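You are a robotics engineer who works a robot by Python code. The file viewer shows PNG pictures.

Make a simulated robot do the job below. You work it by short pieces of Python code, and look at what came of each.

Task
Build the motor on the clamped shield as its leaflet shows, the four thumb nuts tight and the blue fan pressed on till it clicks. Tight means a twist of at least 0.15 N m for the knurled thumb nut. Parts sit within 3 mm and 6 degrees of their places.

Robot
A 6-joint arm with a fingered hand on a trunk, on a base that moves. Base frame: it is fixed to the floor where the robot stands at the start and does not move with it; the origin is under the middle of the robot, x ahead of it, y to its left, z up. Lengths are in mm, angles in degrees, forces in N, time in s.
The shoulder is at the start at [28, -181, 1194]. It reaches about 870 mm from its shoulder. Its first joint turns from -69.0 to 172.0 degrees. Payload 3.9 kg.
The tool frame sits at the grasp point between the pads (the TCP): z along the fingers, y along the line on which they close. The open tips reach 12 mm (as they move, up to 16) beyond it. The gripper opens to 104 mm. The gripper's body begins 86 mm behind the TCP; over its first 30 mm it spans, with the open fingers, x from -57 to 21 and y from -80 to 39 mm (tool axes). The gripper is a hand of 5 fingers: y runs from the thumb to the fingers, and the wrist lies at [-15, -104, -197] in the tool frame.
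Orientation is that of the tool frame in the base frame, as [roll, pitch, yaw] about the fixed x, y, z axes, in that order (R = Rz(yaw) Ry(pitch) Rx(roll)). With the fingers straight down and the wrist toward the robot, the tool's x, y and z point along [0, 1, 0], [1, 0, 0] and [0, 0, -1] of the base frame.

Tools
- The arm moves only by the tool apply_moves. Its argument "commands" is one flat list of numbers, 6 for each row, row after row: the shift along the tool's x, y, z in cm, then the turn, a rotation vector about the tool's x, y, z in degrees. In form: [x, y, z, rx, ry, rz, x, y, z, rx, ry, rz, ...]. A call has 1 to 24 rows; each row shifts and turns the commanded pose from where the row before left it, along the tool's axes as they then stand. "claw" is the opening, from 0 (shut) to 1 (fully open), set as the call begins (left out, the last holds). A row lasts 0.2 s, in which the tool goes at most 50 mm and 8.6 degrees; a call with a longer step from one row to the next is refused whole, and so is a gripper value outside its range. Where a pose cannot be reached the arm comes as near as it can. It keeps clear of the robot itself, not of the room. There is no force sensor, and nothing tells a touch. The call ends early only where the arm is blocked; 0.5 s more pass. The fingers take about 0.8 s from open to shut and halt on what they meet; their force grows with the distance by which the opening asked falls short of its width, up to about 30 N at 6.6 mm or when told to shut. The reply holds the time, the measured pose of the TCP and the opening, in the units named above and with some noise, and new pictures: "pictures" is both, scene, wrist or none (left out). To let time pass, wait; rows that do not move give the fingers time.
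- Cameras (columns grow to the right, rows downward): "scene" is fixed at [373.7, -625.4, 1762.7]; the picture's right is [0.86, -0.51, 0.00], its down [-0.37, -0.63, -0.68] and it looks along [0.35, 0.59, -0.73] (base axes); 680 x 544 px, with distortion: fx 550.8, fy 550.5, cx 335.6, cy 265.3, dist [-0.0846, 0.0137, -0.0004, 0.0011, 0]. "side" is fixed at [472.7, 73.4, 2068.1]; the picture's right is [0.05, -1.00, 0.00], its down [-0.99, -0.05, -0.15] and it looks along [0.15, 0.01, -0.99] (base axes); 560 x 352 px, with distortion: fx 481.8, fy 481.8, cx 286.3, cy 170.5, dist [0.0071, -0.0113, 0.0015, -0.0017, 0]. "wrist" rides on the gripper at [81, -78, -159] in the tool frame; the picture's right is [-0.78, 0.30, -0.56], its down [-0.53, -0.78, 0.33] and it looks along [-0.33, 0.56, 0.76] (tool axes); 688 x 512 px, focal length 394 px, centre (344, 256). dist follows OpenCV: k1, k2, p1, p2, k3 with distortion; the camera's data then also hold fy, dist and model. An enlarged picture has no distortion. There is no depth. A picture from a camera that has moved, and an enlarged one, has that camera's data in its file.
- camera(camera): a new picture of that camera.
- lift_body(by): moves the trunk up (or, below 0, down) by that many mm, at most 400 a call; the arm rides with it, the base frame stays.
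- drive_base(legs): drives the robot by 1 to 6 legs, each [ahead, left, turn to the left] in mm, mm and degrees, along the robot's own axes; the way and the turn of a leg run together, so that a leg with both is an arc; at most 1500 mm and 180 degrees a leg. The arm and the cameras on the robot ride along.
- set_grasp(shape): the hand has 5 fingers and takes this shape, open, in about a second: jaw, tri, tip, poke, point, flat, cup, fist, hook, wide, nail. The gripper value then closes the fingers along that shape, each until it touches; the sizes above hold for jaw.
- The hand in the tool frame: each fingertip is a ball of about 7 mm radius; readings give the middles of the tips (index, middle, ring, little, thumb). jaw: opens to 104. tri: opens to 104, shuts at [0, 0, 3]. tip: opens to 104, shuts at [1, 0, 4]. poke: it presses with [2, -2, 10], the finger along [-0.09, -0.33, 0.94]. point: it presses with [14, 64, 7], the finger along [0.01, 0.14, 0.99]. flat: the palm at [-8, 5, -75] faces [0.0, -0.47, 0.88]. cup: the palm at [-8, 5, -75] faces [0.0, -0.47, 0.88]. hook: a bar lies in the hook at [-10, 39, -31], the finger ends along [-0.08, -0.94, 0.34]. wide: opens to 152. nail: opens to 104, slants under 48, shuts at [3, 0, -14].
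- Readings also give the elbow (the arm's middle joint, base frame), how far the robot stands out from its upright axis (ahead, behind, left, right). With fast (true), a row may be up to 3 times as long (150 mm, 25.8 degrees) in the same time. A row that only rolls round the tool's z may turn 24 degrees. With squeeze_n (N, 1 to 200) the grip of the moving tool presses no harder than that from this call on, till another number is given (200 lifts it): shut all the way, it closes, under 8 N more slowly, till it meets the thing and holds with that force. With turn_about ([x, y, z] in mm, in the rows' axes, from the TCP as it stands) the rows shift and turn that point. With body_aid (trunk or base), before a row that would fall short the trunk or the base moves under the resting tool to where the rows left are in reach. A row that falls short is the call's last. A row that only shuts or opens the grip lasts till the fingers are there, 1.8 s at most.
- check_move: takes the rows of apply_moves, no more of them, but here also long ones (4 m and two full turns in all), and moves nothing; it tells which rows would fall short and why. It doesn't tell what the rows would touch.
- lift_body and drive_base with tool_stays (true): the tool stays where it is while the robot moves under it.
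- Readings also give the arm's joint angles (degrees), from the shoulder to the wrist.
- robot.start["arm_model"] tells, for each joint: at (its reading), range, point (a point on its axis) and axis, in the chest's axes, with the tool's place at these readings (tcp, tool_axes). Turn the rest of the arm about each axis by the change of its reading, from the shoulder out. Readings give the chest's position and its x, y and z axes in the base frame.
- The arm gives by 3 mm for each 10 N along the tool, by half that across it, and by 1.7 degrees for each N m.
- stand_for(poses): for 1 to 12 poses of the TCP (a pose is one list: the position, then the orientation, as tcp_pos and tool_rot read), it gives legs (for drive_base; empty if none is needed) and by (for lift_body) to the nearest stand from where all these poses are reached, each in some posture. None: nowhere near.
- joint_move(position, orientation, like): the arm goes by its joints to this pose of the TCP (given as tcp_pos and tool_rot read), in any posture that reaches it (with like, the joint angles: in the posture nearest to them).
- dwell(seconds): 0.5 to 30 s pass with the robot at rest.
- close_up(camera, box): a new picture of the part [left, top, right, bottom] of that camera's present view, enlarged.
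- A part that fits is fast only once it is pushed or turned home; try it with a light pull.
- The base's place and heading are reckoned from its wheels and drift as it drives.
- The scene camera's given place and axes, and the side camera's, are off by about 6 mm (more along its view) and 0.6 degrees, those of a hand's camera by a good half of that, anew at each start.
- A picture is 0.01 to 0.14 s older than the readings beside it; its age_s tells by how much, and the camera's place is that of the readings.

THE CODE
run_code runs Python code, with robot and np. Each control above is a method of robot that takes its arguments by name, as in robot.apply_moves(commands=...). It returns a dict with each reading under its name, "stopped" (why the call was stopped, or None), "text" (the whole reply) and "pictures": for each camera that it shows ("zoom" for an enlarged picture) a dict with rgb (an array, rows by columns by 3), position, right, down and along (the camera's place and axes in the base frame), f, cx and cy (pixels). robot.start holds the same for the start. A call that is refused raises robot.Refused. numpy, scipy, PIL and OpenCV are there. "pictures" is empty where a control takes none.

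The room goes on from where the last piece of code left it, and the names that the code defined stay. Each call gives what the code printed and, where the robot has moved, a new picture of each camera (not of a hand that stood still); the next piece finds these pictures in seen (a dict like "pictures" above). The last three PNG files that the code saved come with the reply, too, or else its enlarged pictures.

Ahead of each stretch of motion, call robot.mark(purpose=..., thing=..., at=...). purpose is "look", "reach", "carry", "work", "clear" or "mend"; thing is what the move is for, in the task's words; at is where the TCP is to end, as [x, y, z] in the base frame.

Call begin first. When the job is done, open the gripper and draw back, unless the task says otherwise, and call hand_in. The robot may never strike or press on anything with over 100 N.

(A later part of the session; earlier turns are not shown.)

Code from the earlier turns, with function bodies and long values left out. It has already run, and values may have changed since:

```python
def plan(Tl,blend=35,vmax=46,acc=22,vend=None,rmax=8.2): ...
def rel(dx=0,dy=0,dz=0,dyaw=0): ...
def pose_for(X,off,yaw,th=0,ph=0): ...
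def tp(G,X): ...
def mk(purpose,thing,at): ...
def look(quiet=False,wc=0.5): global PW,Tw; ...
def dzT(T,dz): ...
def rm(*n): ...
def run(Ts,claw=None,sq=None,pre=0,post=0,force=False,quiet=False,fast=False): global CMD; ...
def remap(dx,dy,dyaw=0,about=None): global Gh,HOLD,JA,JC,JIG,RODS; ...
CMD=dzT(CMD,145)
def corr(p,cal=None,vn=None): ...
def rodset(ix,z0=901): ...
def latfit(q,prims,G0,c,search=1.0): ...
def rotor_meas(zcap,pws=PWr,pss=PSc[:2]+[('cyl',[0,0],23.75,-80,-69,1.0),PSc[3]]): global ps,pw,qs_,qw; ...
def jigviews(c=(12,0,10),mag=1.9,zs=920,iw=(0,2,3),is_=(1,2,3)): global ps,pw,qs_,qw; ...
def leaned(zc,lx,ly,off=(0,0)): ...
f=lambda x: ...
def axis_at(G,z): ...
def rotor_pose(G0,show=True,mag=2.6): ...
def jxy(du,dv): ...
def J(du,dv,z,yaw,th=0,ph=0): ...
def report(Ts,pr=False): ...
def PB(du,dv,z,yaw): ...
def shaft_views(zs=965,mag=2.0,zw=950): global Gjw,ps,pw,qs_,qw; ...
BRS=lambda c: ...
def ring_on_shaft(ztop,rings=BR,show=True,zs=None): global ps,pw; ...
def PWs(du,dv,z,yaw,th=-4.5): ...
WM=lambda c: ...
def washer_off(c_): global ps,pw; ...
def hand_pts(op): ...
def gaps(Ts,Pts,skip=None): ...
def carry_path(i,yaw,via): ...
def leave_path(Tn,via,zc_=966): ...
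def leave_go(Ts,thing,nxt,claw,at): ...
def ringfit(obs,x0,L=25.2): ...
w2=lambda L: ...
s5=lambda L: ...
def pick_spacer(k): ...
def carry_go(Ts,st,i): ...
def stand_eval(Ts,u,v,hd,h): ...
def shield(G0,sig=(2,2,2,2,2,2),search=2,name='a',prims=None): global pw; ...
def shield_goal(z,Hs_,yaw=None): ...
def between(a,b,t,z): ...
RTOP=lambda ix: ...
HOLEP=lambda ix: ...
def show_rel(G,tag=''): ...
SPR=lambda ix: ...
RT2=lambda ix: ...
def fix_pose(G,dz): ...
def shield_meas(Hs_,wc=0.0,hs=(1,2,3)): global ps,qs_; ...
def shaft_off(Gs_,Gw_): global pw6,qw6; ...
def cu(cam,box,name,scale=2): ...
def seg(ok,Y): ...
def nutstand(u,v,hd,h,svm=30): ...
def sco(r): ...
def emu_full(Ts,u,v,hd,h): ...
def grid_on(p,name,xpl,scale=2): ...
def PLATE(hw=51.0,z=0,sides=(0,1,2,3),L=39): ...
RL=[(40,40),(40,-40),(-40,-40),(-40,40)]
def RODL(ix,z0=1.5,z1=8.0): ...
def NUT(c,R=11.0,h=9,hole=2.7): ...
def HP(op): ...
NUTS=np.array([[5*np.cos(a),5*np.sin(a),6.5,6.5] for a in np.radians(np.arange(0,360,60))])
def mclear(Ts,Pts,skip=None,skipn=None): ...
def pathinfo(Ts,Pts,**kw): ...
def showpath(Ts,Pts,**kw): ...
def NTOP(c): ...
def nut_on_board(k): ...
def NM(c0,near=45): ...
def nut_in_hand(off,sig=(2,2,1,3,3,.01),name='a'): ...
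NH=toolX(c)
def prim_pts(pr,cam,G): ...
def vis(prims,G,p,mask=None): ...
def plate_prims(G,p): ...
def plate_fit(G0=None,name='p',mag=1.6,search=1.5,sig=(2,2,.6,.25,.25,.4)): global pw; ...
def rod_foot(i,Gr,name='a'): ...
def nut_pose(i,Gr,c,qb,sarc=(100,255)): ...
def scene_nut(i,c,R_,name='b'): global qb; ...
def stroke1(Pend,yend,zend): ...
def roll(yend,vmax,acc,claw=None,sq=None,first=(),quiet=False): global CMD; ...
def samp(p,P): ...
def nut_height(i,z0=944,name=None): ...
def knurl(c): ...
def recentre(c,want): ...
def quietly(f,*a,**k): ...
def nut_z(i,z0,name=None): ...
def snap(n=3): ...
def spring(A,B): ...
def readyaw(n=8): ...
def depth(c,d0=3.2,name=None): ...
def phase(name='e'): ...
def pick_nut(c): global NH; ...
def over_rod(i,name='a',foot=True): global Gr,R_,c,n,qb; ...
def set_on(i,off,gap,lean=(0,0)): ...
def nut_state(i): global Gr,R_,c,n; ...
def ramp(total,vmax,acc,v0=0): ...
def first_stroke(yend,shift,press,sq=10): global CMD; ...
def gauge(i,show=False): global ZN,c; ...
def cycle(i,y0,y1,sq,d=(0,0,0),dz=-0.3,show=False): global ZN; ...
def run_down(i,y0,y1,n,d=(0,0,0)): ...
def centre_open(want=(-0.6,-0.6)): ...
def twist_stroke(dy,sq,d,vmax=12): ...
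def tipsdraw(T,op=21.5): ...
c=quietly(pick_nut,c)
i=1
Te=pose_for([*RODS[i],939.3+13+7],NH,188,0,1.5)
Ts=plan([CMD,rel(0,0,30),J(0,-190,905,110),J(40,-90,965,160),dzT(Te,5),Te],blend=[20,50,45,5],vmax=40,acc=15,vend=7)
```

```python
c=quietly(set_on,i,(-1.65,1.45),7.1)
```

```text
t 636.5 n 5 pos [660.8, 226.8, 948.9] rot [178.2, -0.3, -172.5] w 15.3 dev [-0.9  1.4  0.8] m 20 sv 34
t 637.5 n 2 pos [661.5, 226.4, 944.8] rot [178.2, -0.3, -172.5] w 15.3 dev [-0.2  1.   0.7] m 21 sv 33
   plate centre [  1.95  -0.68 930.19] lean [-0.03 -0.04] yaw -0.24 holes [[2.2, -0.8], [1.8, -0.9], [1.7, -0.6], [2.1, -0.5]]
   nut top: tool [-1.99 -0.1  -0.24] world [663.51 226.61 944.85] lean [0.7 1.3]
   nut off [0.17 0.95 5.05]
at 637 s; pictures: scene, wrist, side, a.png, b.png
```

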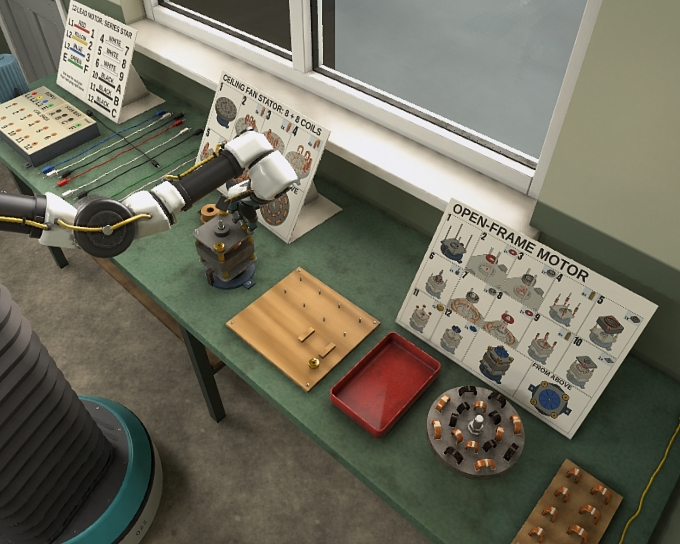

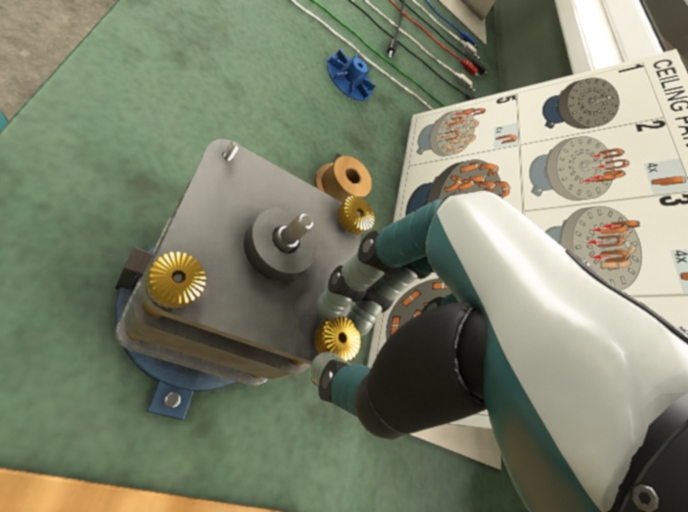

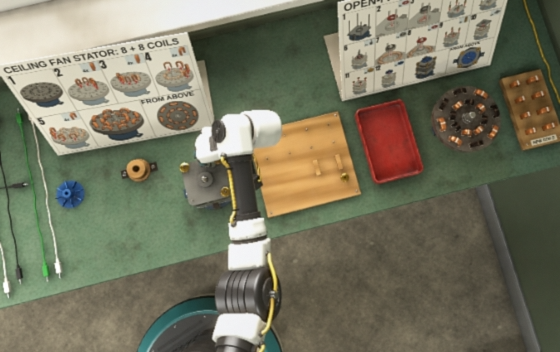

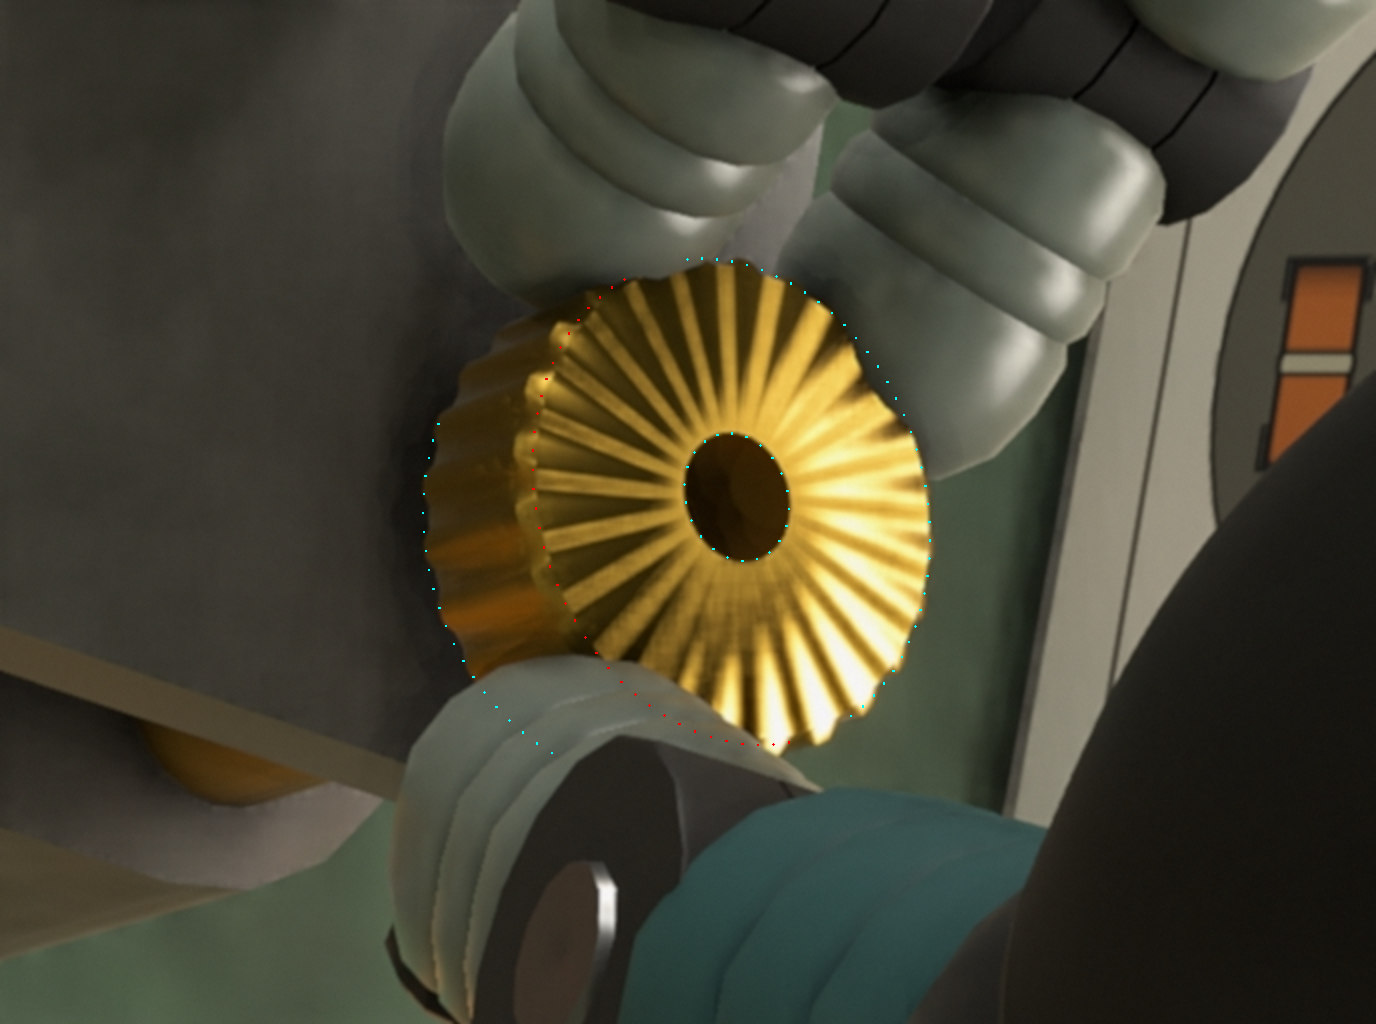

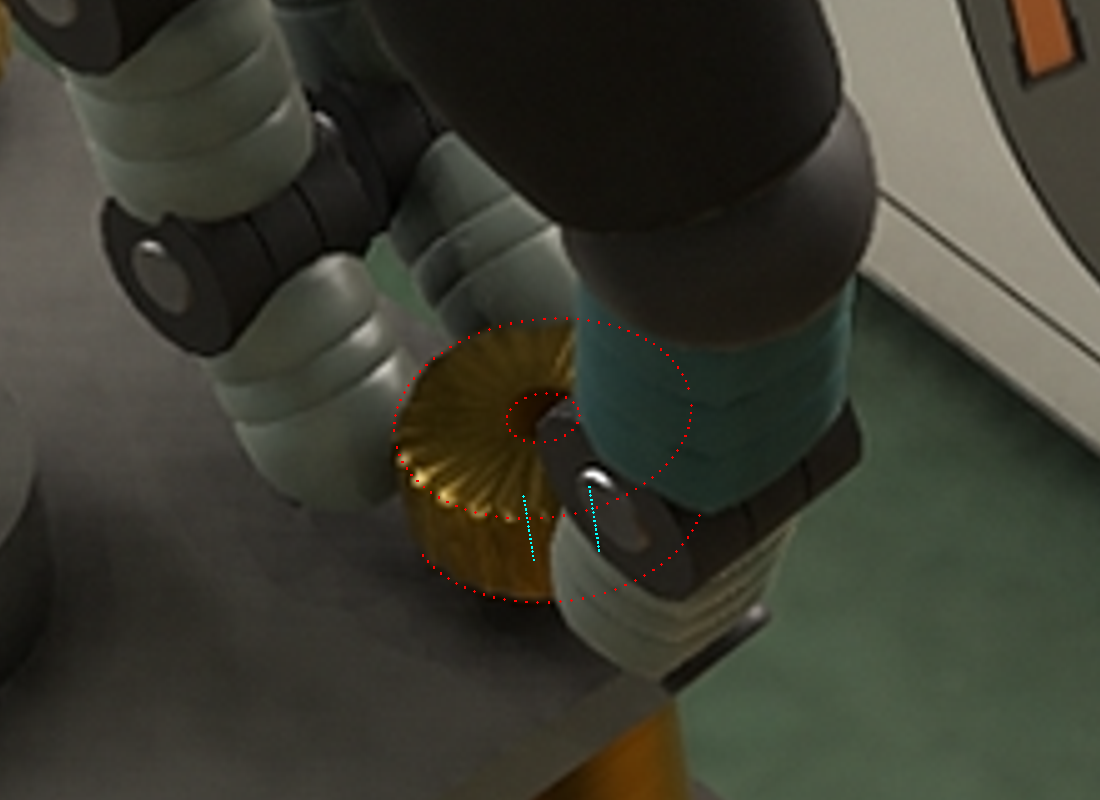

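```python
mk('work','thumb nut',[*RODS[i],942])
NC=np.array([-1.7,-0.4,0]); r=first_stroke(-10,[-0.3,0.9],1.2)
look(True,wc=0); Gr=plate_fit(sig=(3,3,1.5,.25,.25,.4)); c,n=nut_in_hand([NC[0],NC[1],-0.8],sig=(2,2,.6,4,4,.01)); R_=tp(Gr,[*RL[i],9.6]); print('nut off',(c-R_).round(2)); rm('p'); scene_nut(i,c,R_)
```

```text
t 641.4 n 18 yaw -10.3 w 15.7 dev [-1.5  0.7  0.8] tips [[8.7, 12.0, 2.8], [-9.3, 12.1, 4.0], [-0.3, -16.8, 1.5]]
   fit [ 1.73  0.75  0.43  0.2   0.   -0.58] sd [0.41 0.21 0.66 0.21 0.2  0.15] pts 141 / 171 mad 0.095
   plate centre [  2.01   1.25 930.23] lean [ 0.  -0.2] yaw -0.58 holes [[2.5, 1.0], [1.7, 0.8], [1.5, 1.5], [2.3, 1.8]]
   fit [ 0.01  0.32 -0.53 -0.23 -1.12  0.  ] sd [0.25 0.16 0.43 1.04 0.75 0.01] pts 58 / 80 mad 0.051
   nut top: tool [-1.75 -0.71 -0.27] world [661.66 227.26 943.72] lean [-1.1  0.2]
nut off [-1.59 -0.02  3.99]
at 641 s; pictures: scene, wrist, side, a.png, b.png
```

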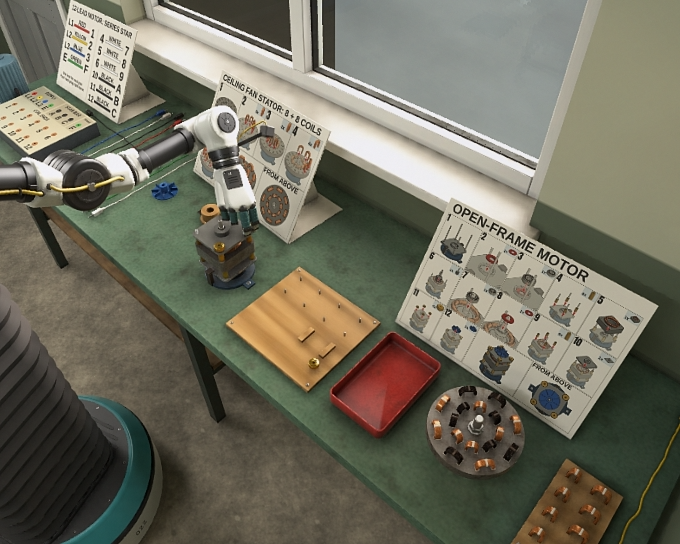

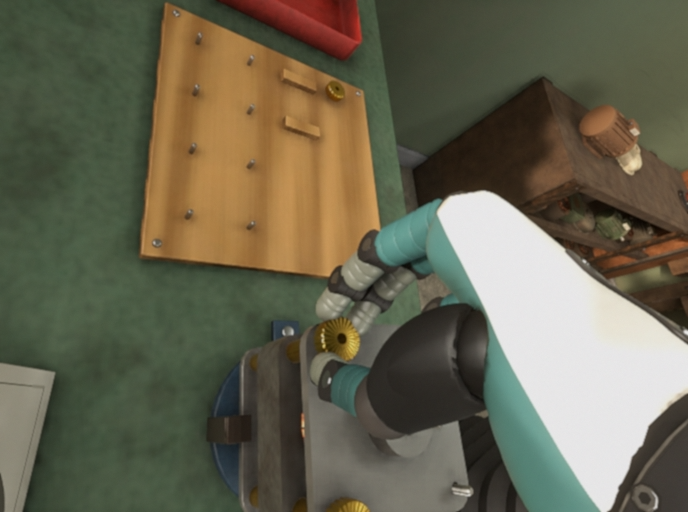

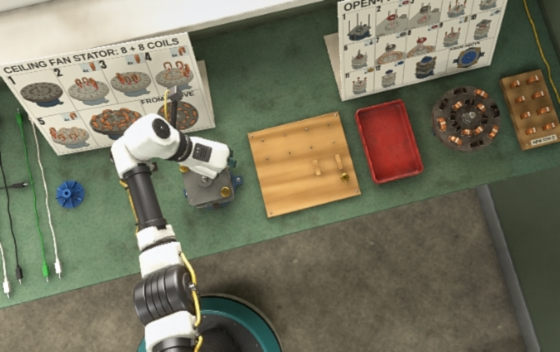

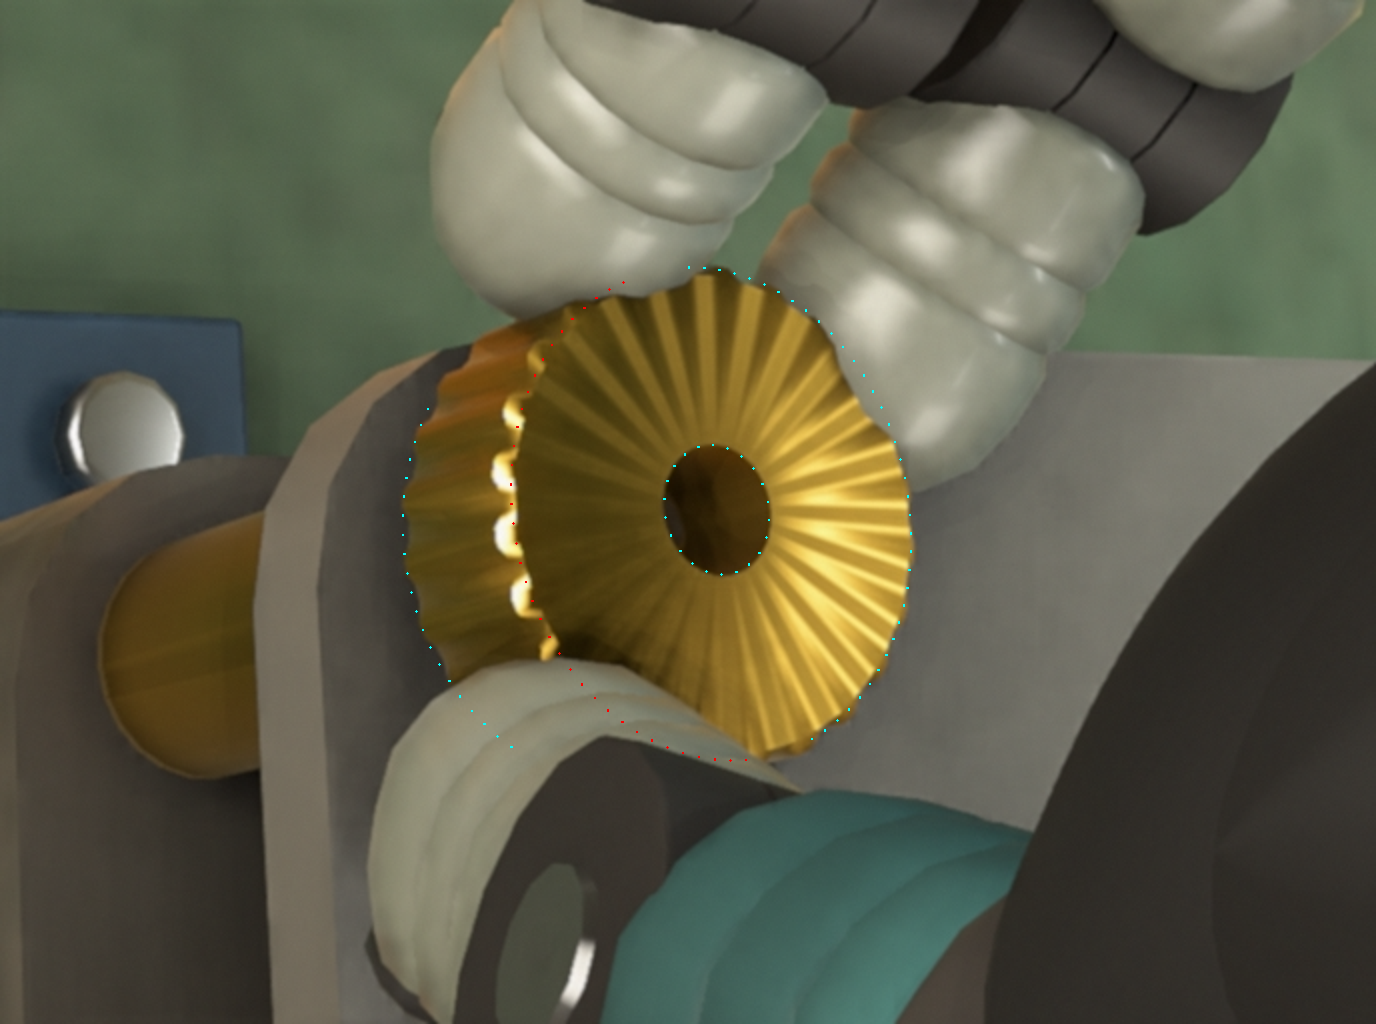

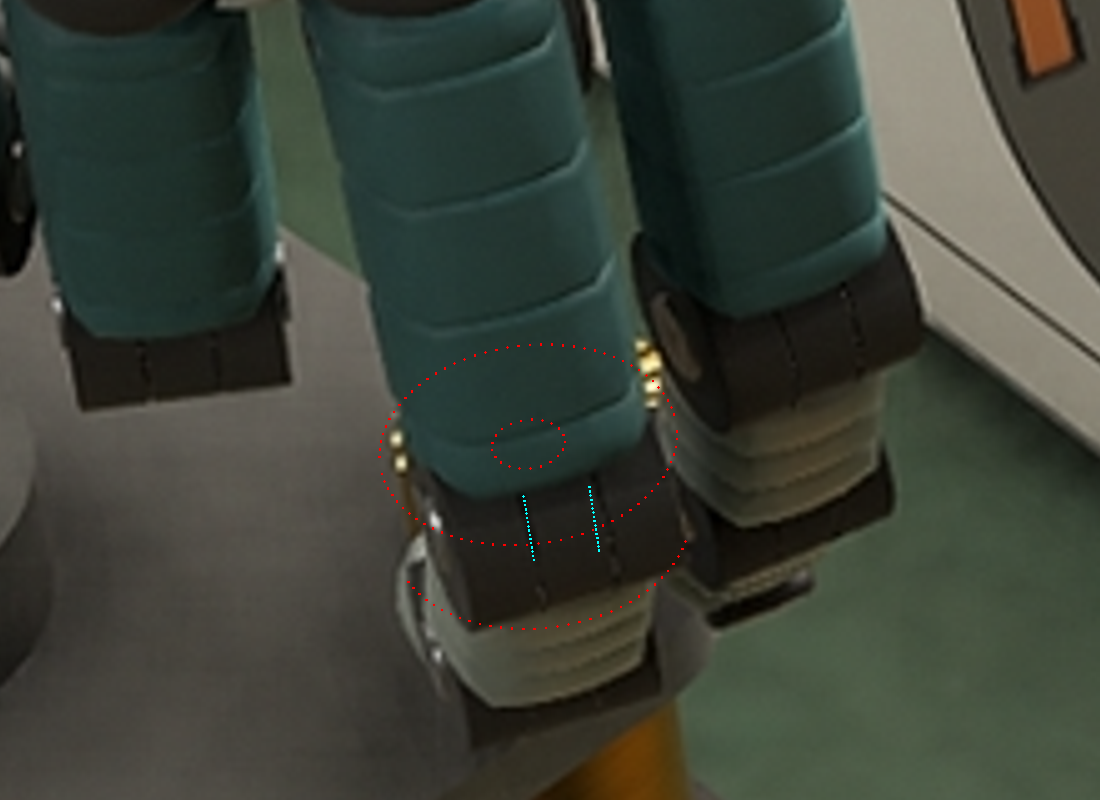

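```python
ZN=945.2; Pold=tp(CMD,NC); NC=np.array([-0.3,-0.7,0]); d=Pold-tp(CMD,NC)+[0,0,0.9]; print(CMD[:3,3],d)
y0,y1=190,-10
r=roll(y0,22,9,claw=0.25,first=[d*.4,d*.6]); c=quietly(gauge,i,True); print(recentre(c,NC))
```

```text
[664.76 225.45 942.91] [-1.43 -0.05  0.9 ]
t 645.4 n 14 yaw 189.8 dyaw -0.2 w 27.5 dev [-0.9  1.3  0.6] tips [[8.8, 19.9, 3.0], [-8.8, 20.4, 3.5], [-0.3, -21.2, 2.6]]
   nut top: tool [-0.36 -1.44 -0.69] world [662.45 226.34 945.12] lean [1.5 1.1]
   GAUGE (1, 190, [945.34, 945.3, 945.33], [6.5, 8.1, 7.5])
[ 0.19 -0.71  0.  ]
at 645 s; pictures: scene, wrist, side, a.png, b.png
```

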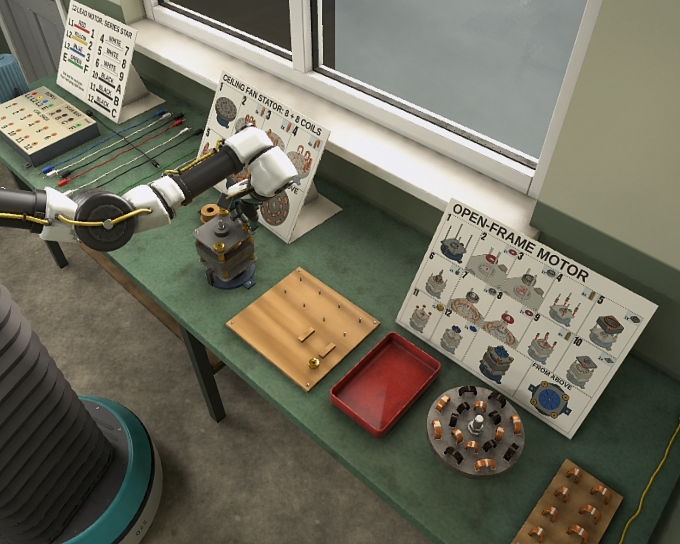

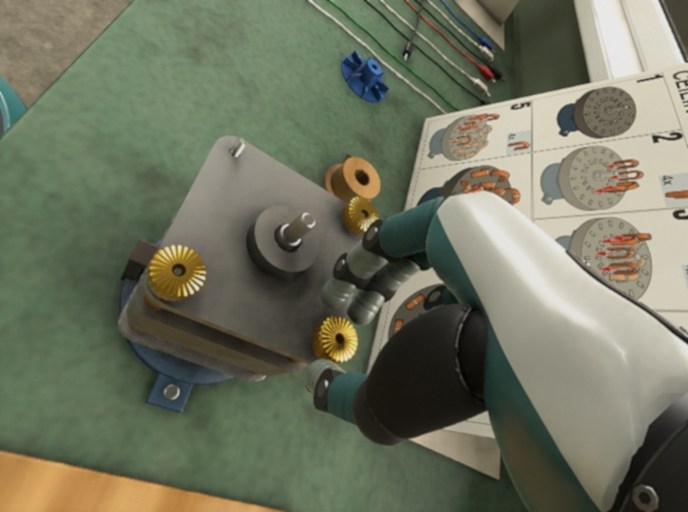

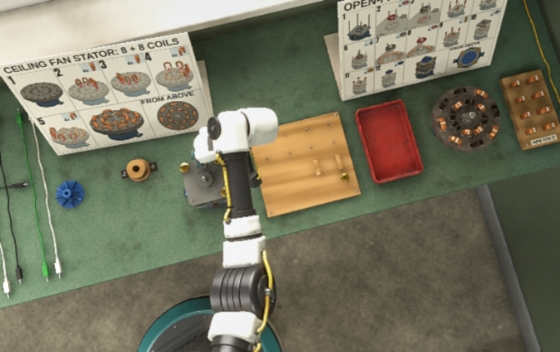

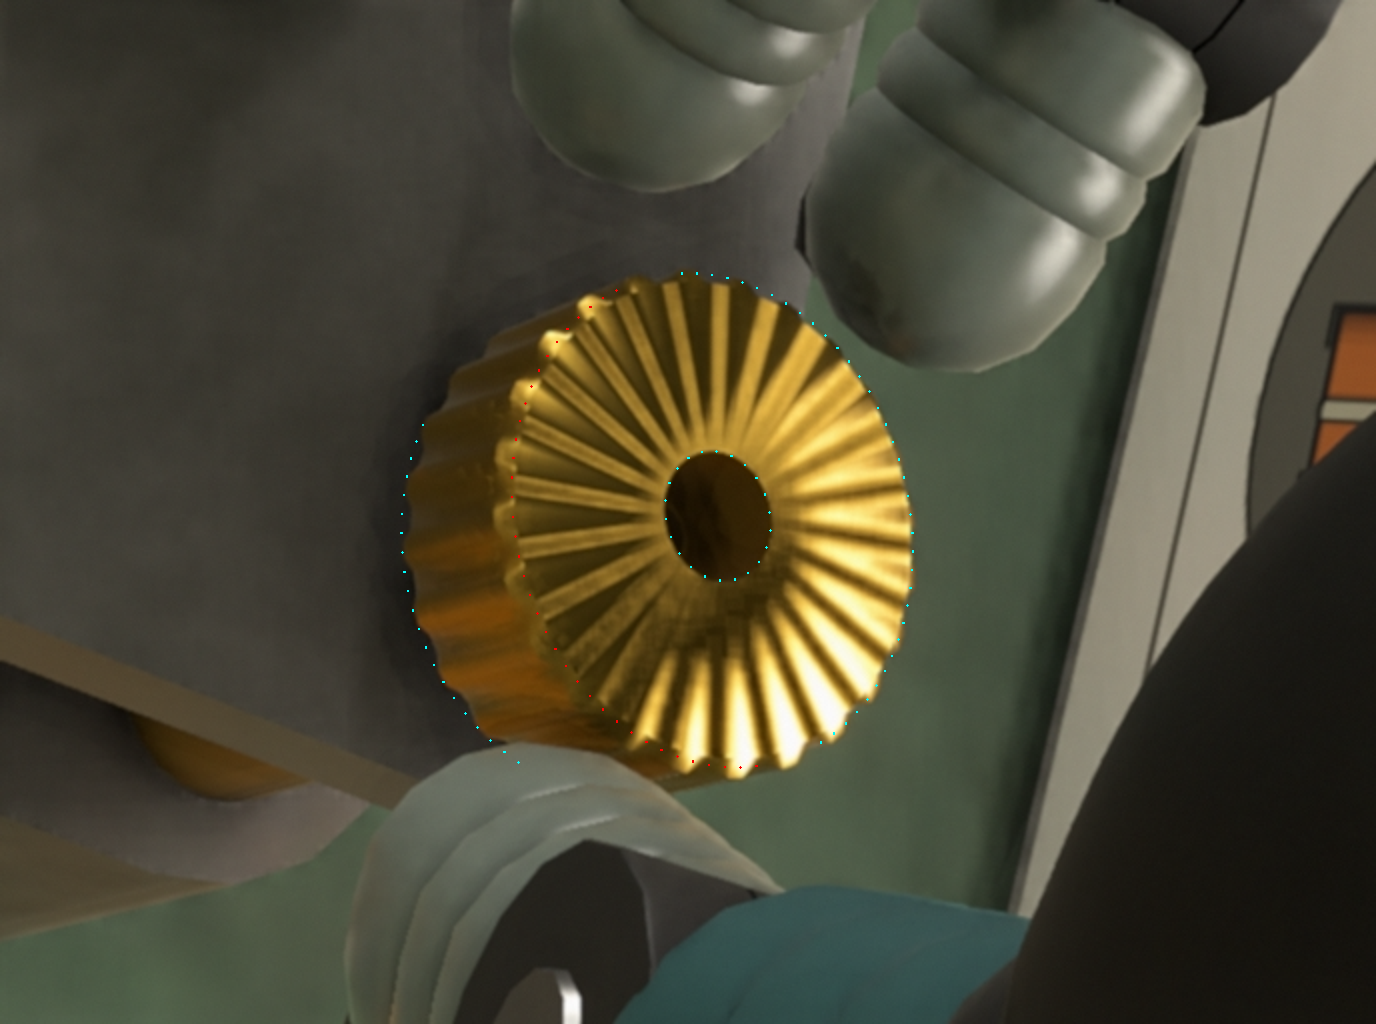

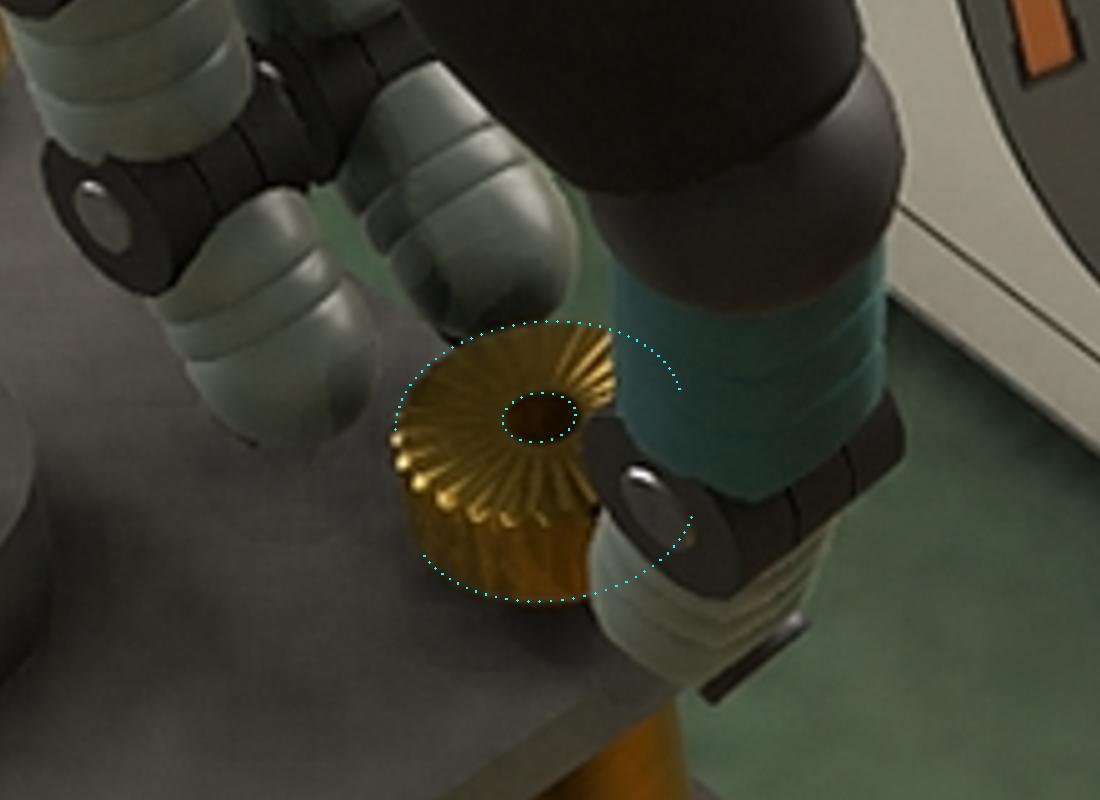

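```python
run_down(i,y0,y1,3,recentre(c,NC)*.3); print(CMD[:3,3],ZN)
```

```text
t 649.1 n 14 yaw -10.6 dyaw -0.6 w 15.7 dev [1.3 0.8 1.6] tips [[9.1, 10.9, 2.4], [-9.3, 13.1, 2.7], [0.5, -17.4, 2.9]]
t 652.8 n 12 yaw 189.6 dyaw -0.4 w 26.7 dev [-0.2  2.8  1.3] tips [[9.0, 20.2, 3.6], [-8.4, 19.8, 3.1], [0.8, -20.9, 2.9]]
   nut top: tool [-0.41 -2.11 -0.54] world [662.92 226.98 944.9 ] lean [1.5 1.1]
   GAUGE (1, 190, [944.88, 945.04, 944.98], [4.3, 5.4, 4.9])
t 656.5 n 14 yaw -10.4 dyaw -0.4 w 13.6 dev [ 0.  -0.4  0.8] tips [[9.4, 10.9, 3.6], [-8.8, 10.5, 4.8], [-1.1, -18.3, 3.7]]
t 660.3 n 12 yaw 189.6 dyaw -0.4 w 25.5 dev [-0.3  0.1  0.8] tips [[8.5, 20.2, 4.2], [-9.4, 20.9, 4.1], [0.3, -21.2, 3.5]]
   nut top: tool [-0.33 -0.57 -0.4 ] world [662.28 225.61 944.32] lean [1.6 1. ]
   GAUGE (1, 190, [944.4, 944.7, 944.47], [10.0, 9.9, 9.6])
t 664.2 n 14 yaw -10.7 dyaw -0.7 w 14.4 dev [-0.4  1.8  0.7] tips [[8.3, 13.5, 2.9], [-9.4, 13.2, 4.5], [0.2, -16.0, 2.6]]
t 667.8 n 12 yaw 189.6 dyaw -0.4 w 25.2 dev [-1.1 -0.1  0.3] tips [[9.0, 19.7, 3.9], [-7.4, 20.6, 4.6], [-0.1, -20.6, 2.9]]
   nut top: tool [-0.57 -1.04 -0.31] world [662.76 226.35 943.63] lean [1.1 0.8]
   GAUGE (1, 190, [943.96, 944.22, 944.06], [10.8, 11.4, 11.4])
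[662.79 226.56 942.91] 943.8666666666667
at 668 s; pictures: scene, wrist, side, a.png, b.png
```

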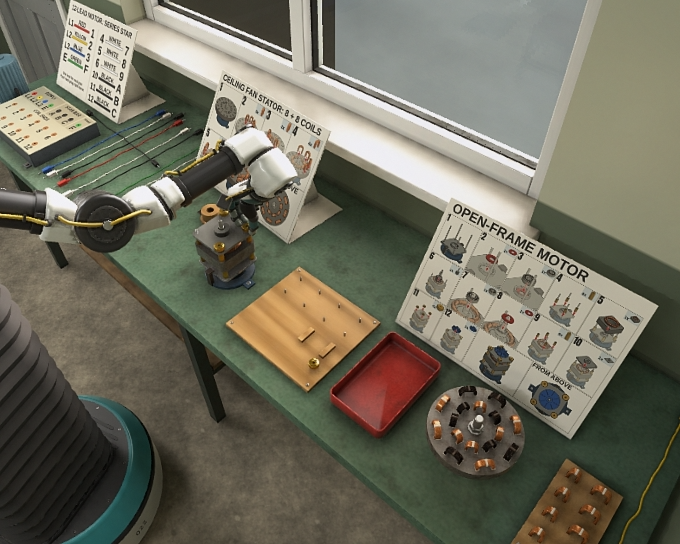

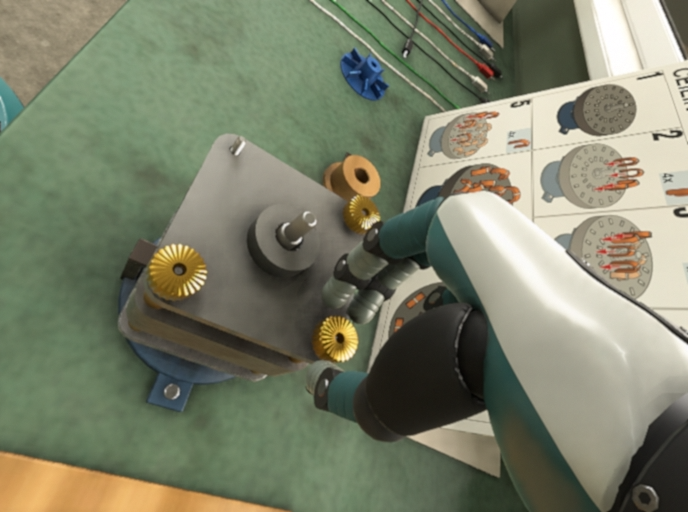

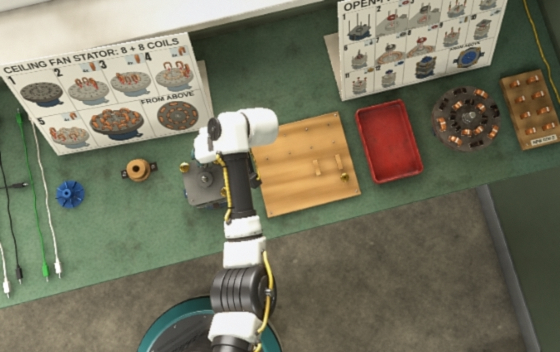

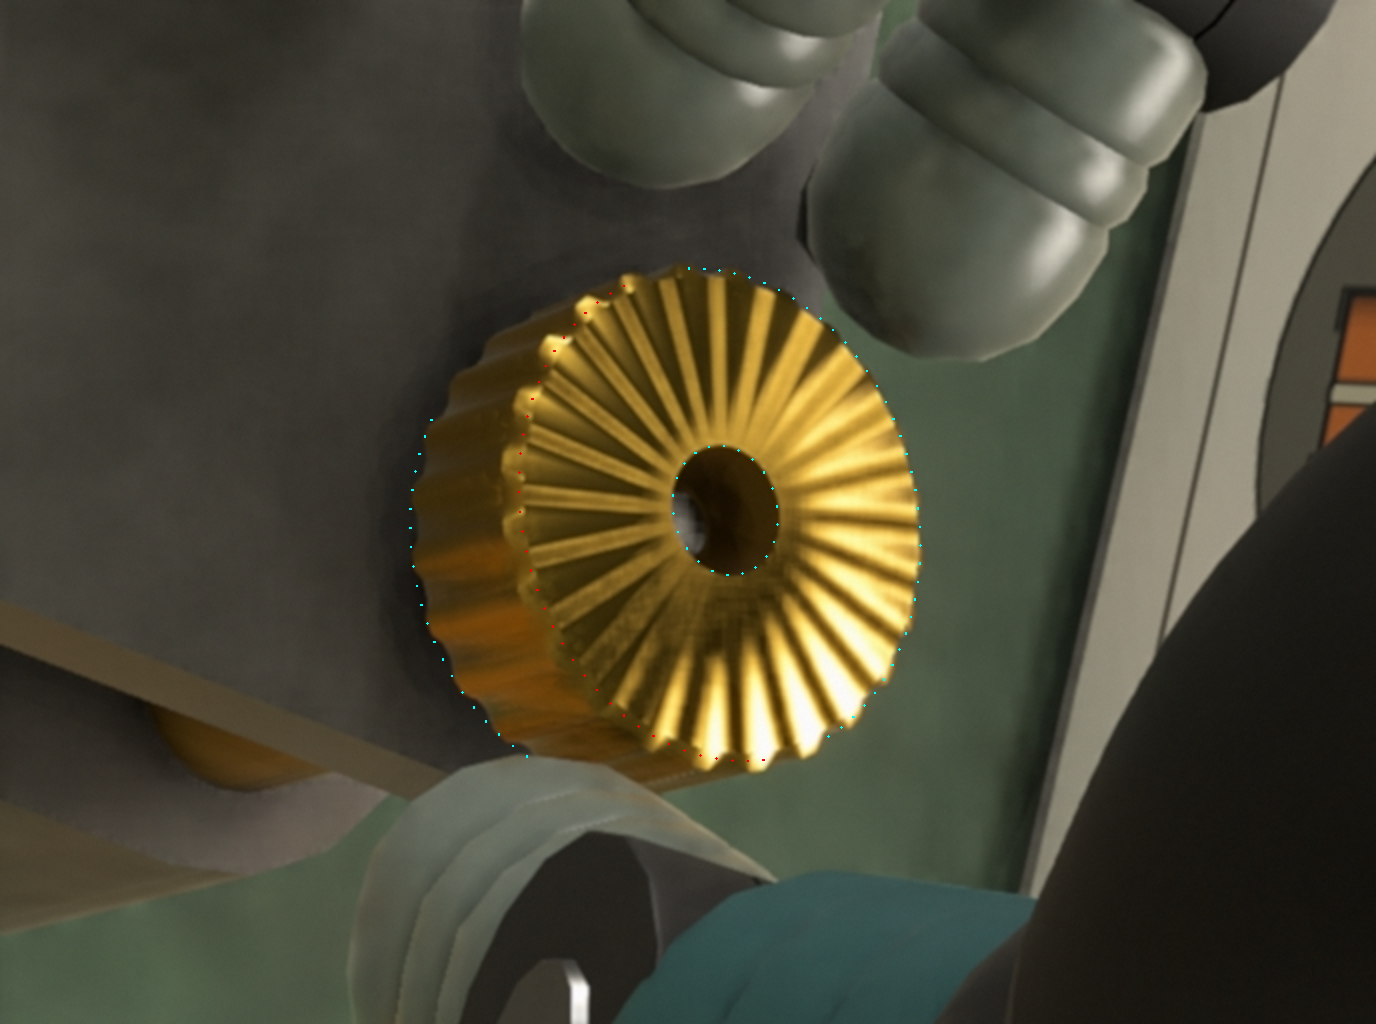

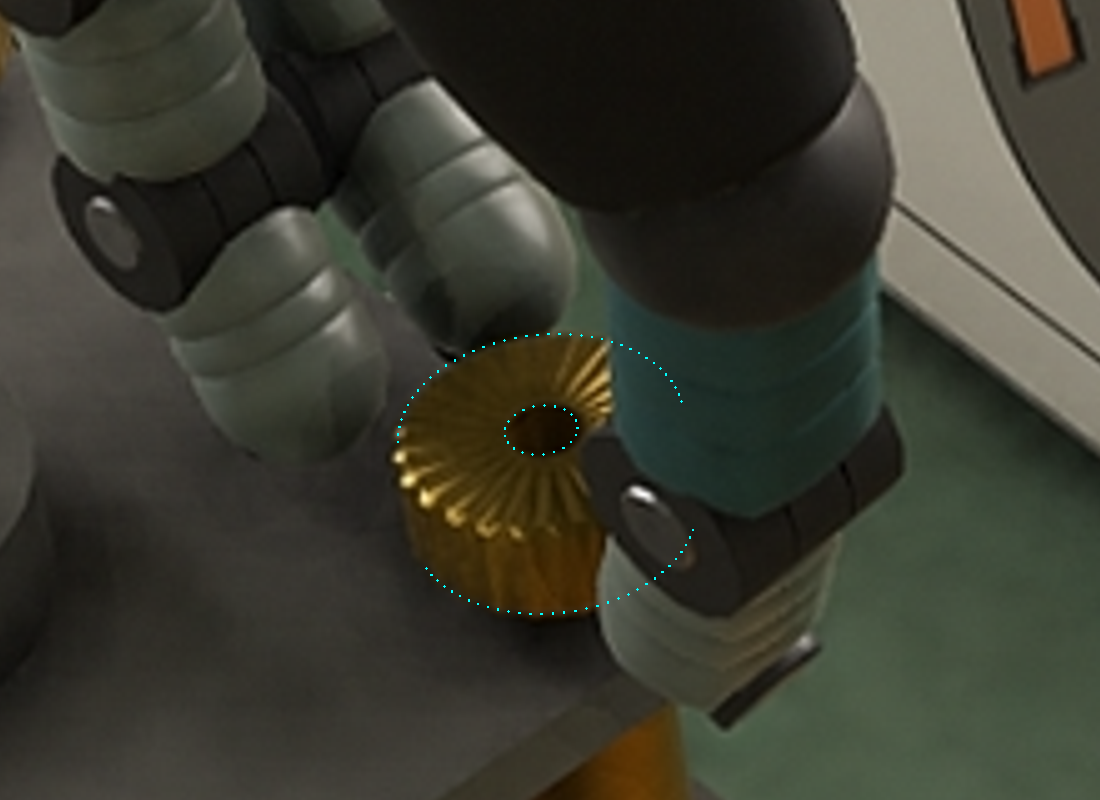

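```python
run_down(i,y0,y1,3); print(CMD[:3,3],ZN); c,zt,d=quietly(centre_open); print(zt,d, depth(c))
```

```text
t 671.9 n 14 yaw -10.5 dyaw -0.5 w 14.3 dev [ 1.   2.4 -0.2] tips [[8.9, 12.9, 4.1], [-8.6, 12.5, 3.3], [-0.5, -15.7, 3.1]]
t 675.5 n 12 yaw 189.7 dyaw -0.3 w 24.3 dev [-0.6  1.1  0.9] tips [[9.4, 20.1, 3.9], [-9.3, 20.2, 3.8], [0.3, -20.8, 3.2]]
   nut top: tool [-0.42 -1.27 -0.1 ] world [662.7  226.82 943.64] lean [1.5 1.1]
   GAUGE (1, 190, [943.53, 943.77, 943.61], [6.9, 7.1, 6.5])
t 679.3 n 14 yaw -10.5 dyaw -0.5 w 11.7 dev [-0.4  2.6  0.7] tips [[9.1, 12.8, 3.3], [-8.4, 12.8, 3.8], [-0.6, -15.4, 2.3]]
t 683.0 n 12 yaw 189.7 dyaw -0.3 w 25.6 dev [0.  1.  0.9] tips [[9.6, 19.4, 4.0], [-8.0, 20.2, 3.9], [0.6, -20.1, 3.2]]
   nut top: tool [ 0.06 -0.82  0.03] world [662.81 226.66 942.75] lean [1.4 0.9]
   GAUGE (1, 190, [943.1, 943.34, 943.2], [5.7, 5.7, 5.2])
t 686.5 n 14 yaw -10.7 dyaw -0.7 w 14.9 dev [-0.5  1.8 -0.4] tips [[9.8, 11.8, 3.5], [-8.9, 12.9, 3.7], [0.0, -17.0, 2.7]]
t 690.1 n 12 yaw 190.0 dyaw 0.0 w 25.6 dev [0.  1.  2.2] tips [[9.3, 19.9, 3.3], [-8.9, 19.9, 4.1], [-0.4, -21.5, 3.2]]
   nut top: tool [-0.64 -1.47  0.19] world [662.53 226.02 943.23] lean [1.4 1.2]
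   GAUGE (1, 190, [942.66, 942.83, 942.77], [7.9, 8.5, 8.4])
[662.79 226.56 942.01] 942.5333333333333
   plate centre [  1.67  -0.47 929.95] lean [-0.06 -0.  ] yaw -0.08 holes [[1.7, -0.5], [1.6, -0.5], [1.6, -0.4], [1.7, -0.4]]
   nut top: tool [-0.87 -1.26  0.68] world [662.72 226.28 942.74] lean [1.3 0.9]
0.6510677285845302 [ 0.38 -0.6   0.  ] 2.5
at 690 s; pictures: scene, wrist, side, b.png, a.png
```

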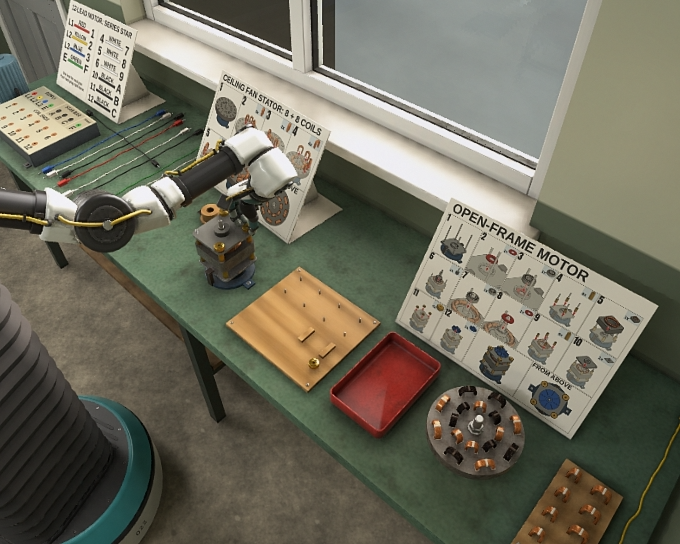

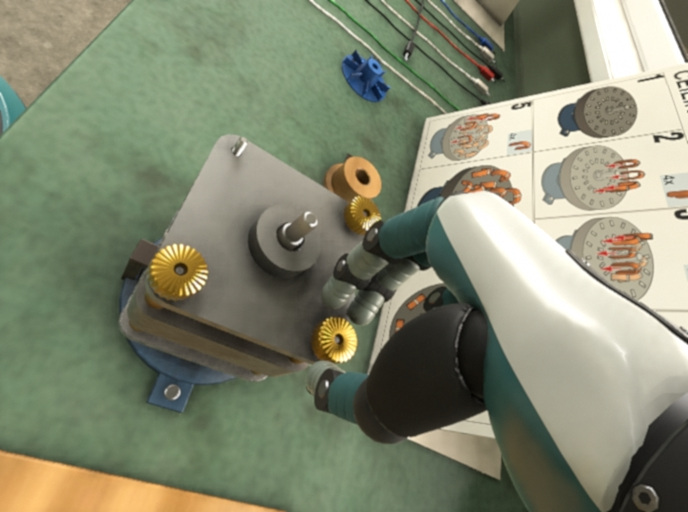

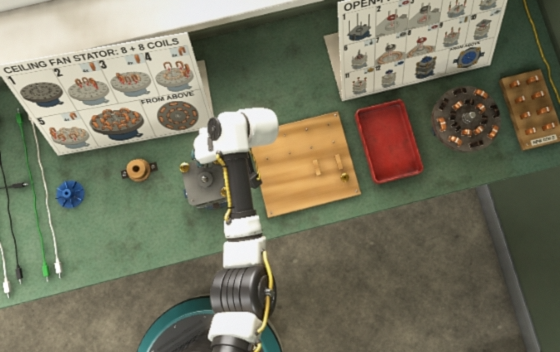

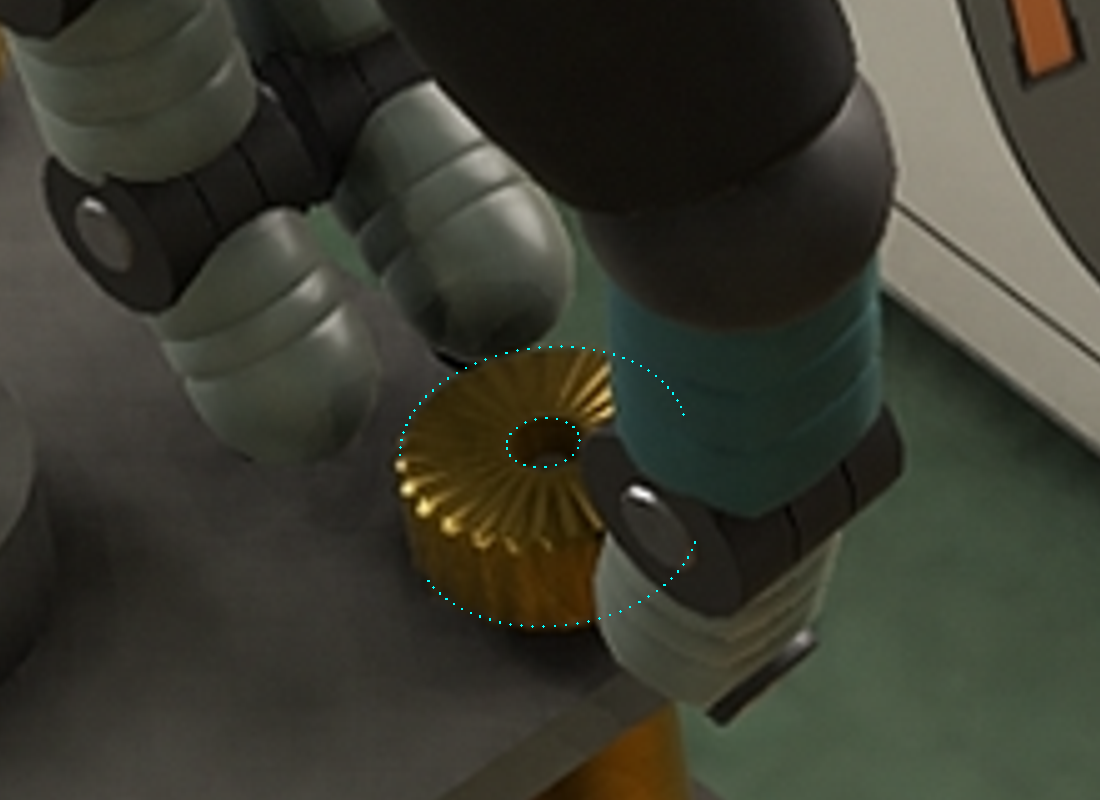

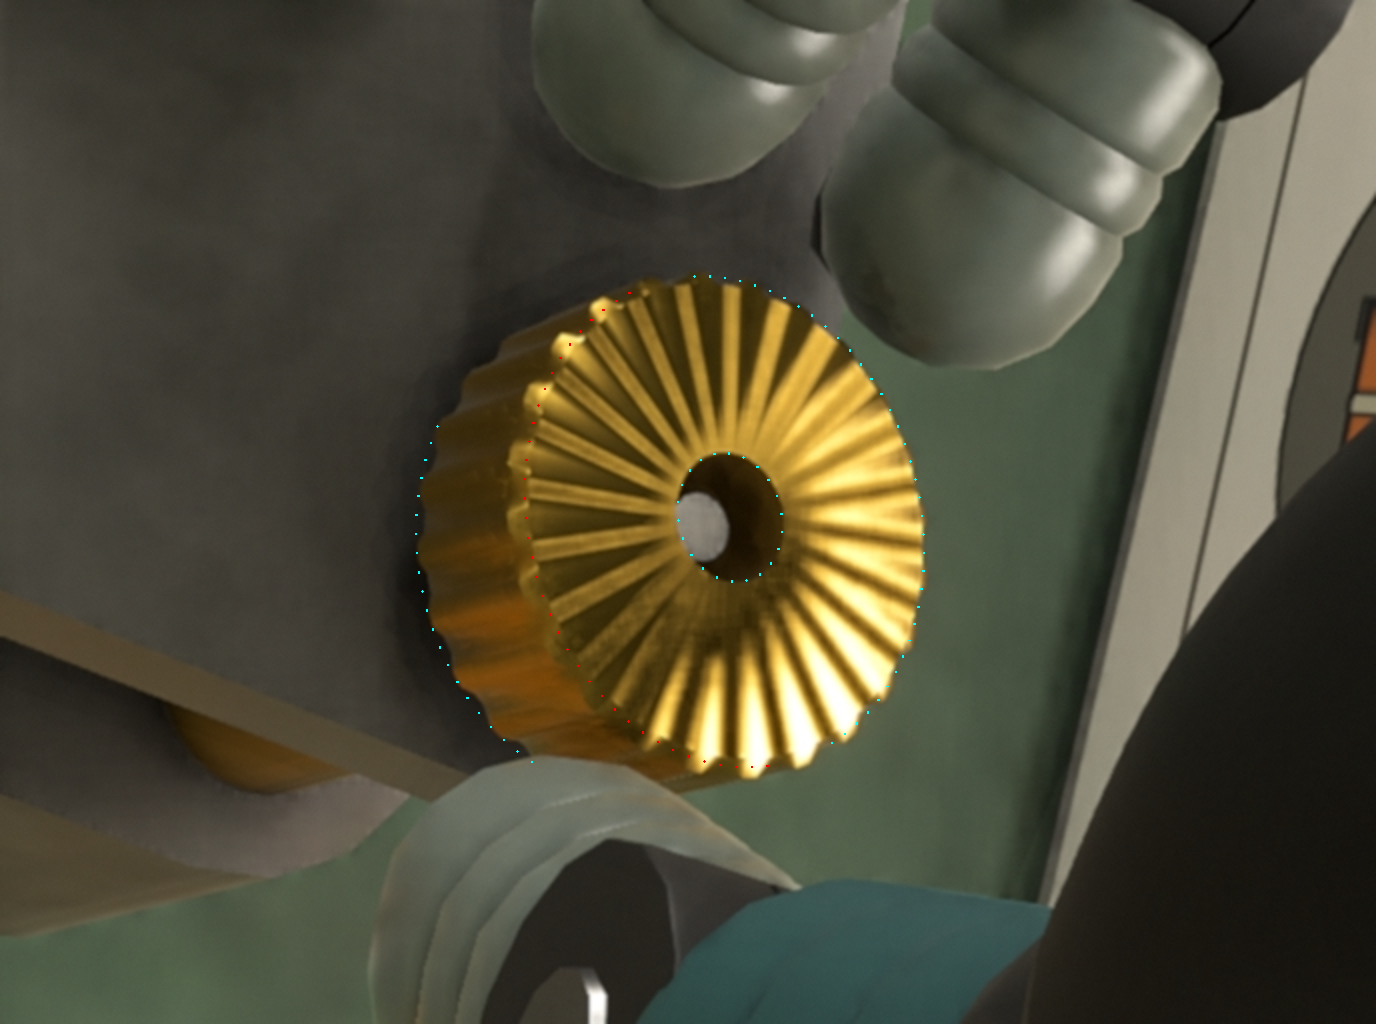

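```python
k0=knurl(c); print(k0)
d=np.array([0.3,0.1,-1.0]); zt=zt-1.0
x,k,c=quietly(twist_stroke,140,22,d,15)
```

```text
[np.float64(8.0), np.float64(8.5), np.float64(8.7)]
t 693.4 n 14 yaw 49.2 dyaw -0.8 w 12.9 dev [-0.2  1.  -0.2] tips [[10.8, 11.1, 2.9], [-9.8, 12.5, 3.5], [-0.1, -15.2, 3.4]]
   nut top: tool [-0.44 -0.56 -0.24] world [662.64 226.93 941.18] lean [-0.3 -0.8]
t 695.5 n 1 yaw 49.5 dyaw -0.5 w 27.8 dev [-0.2 -0.8 -0.7] tips [[9.5, 21.1, 3.5], [-8.3, 20.0, 4.8], [-0.5, -21.2, 2.3]]
   spring [ 1.14 -1.58  0.05 -0.08  0.16  0.33] sd [0.02 0.02 0.06 0.01 0.01 0.  ] n 164 on plate 70 mad 0.103 -> twist -0.193 Nm
   nut top: tool [ 0.36 -2.66 -0.79] world [661.77 228.02 941.55] lean [ 0.3 -1.3]
   knurl [5.9, 7.5, 7.5] depth 2.24 rot [ 0.42  0.04 -0.57]
at 695 s; pictures: scene, wrist, side, a.png, e.png
```

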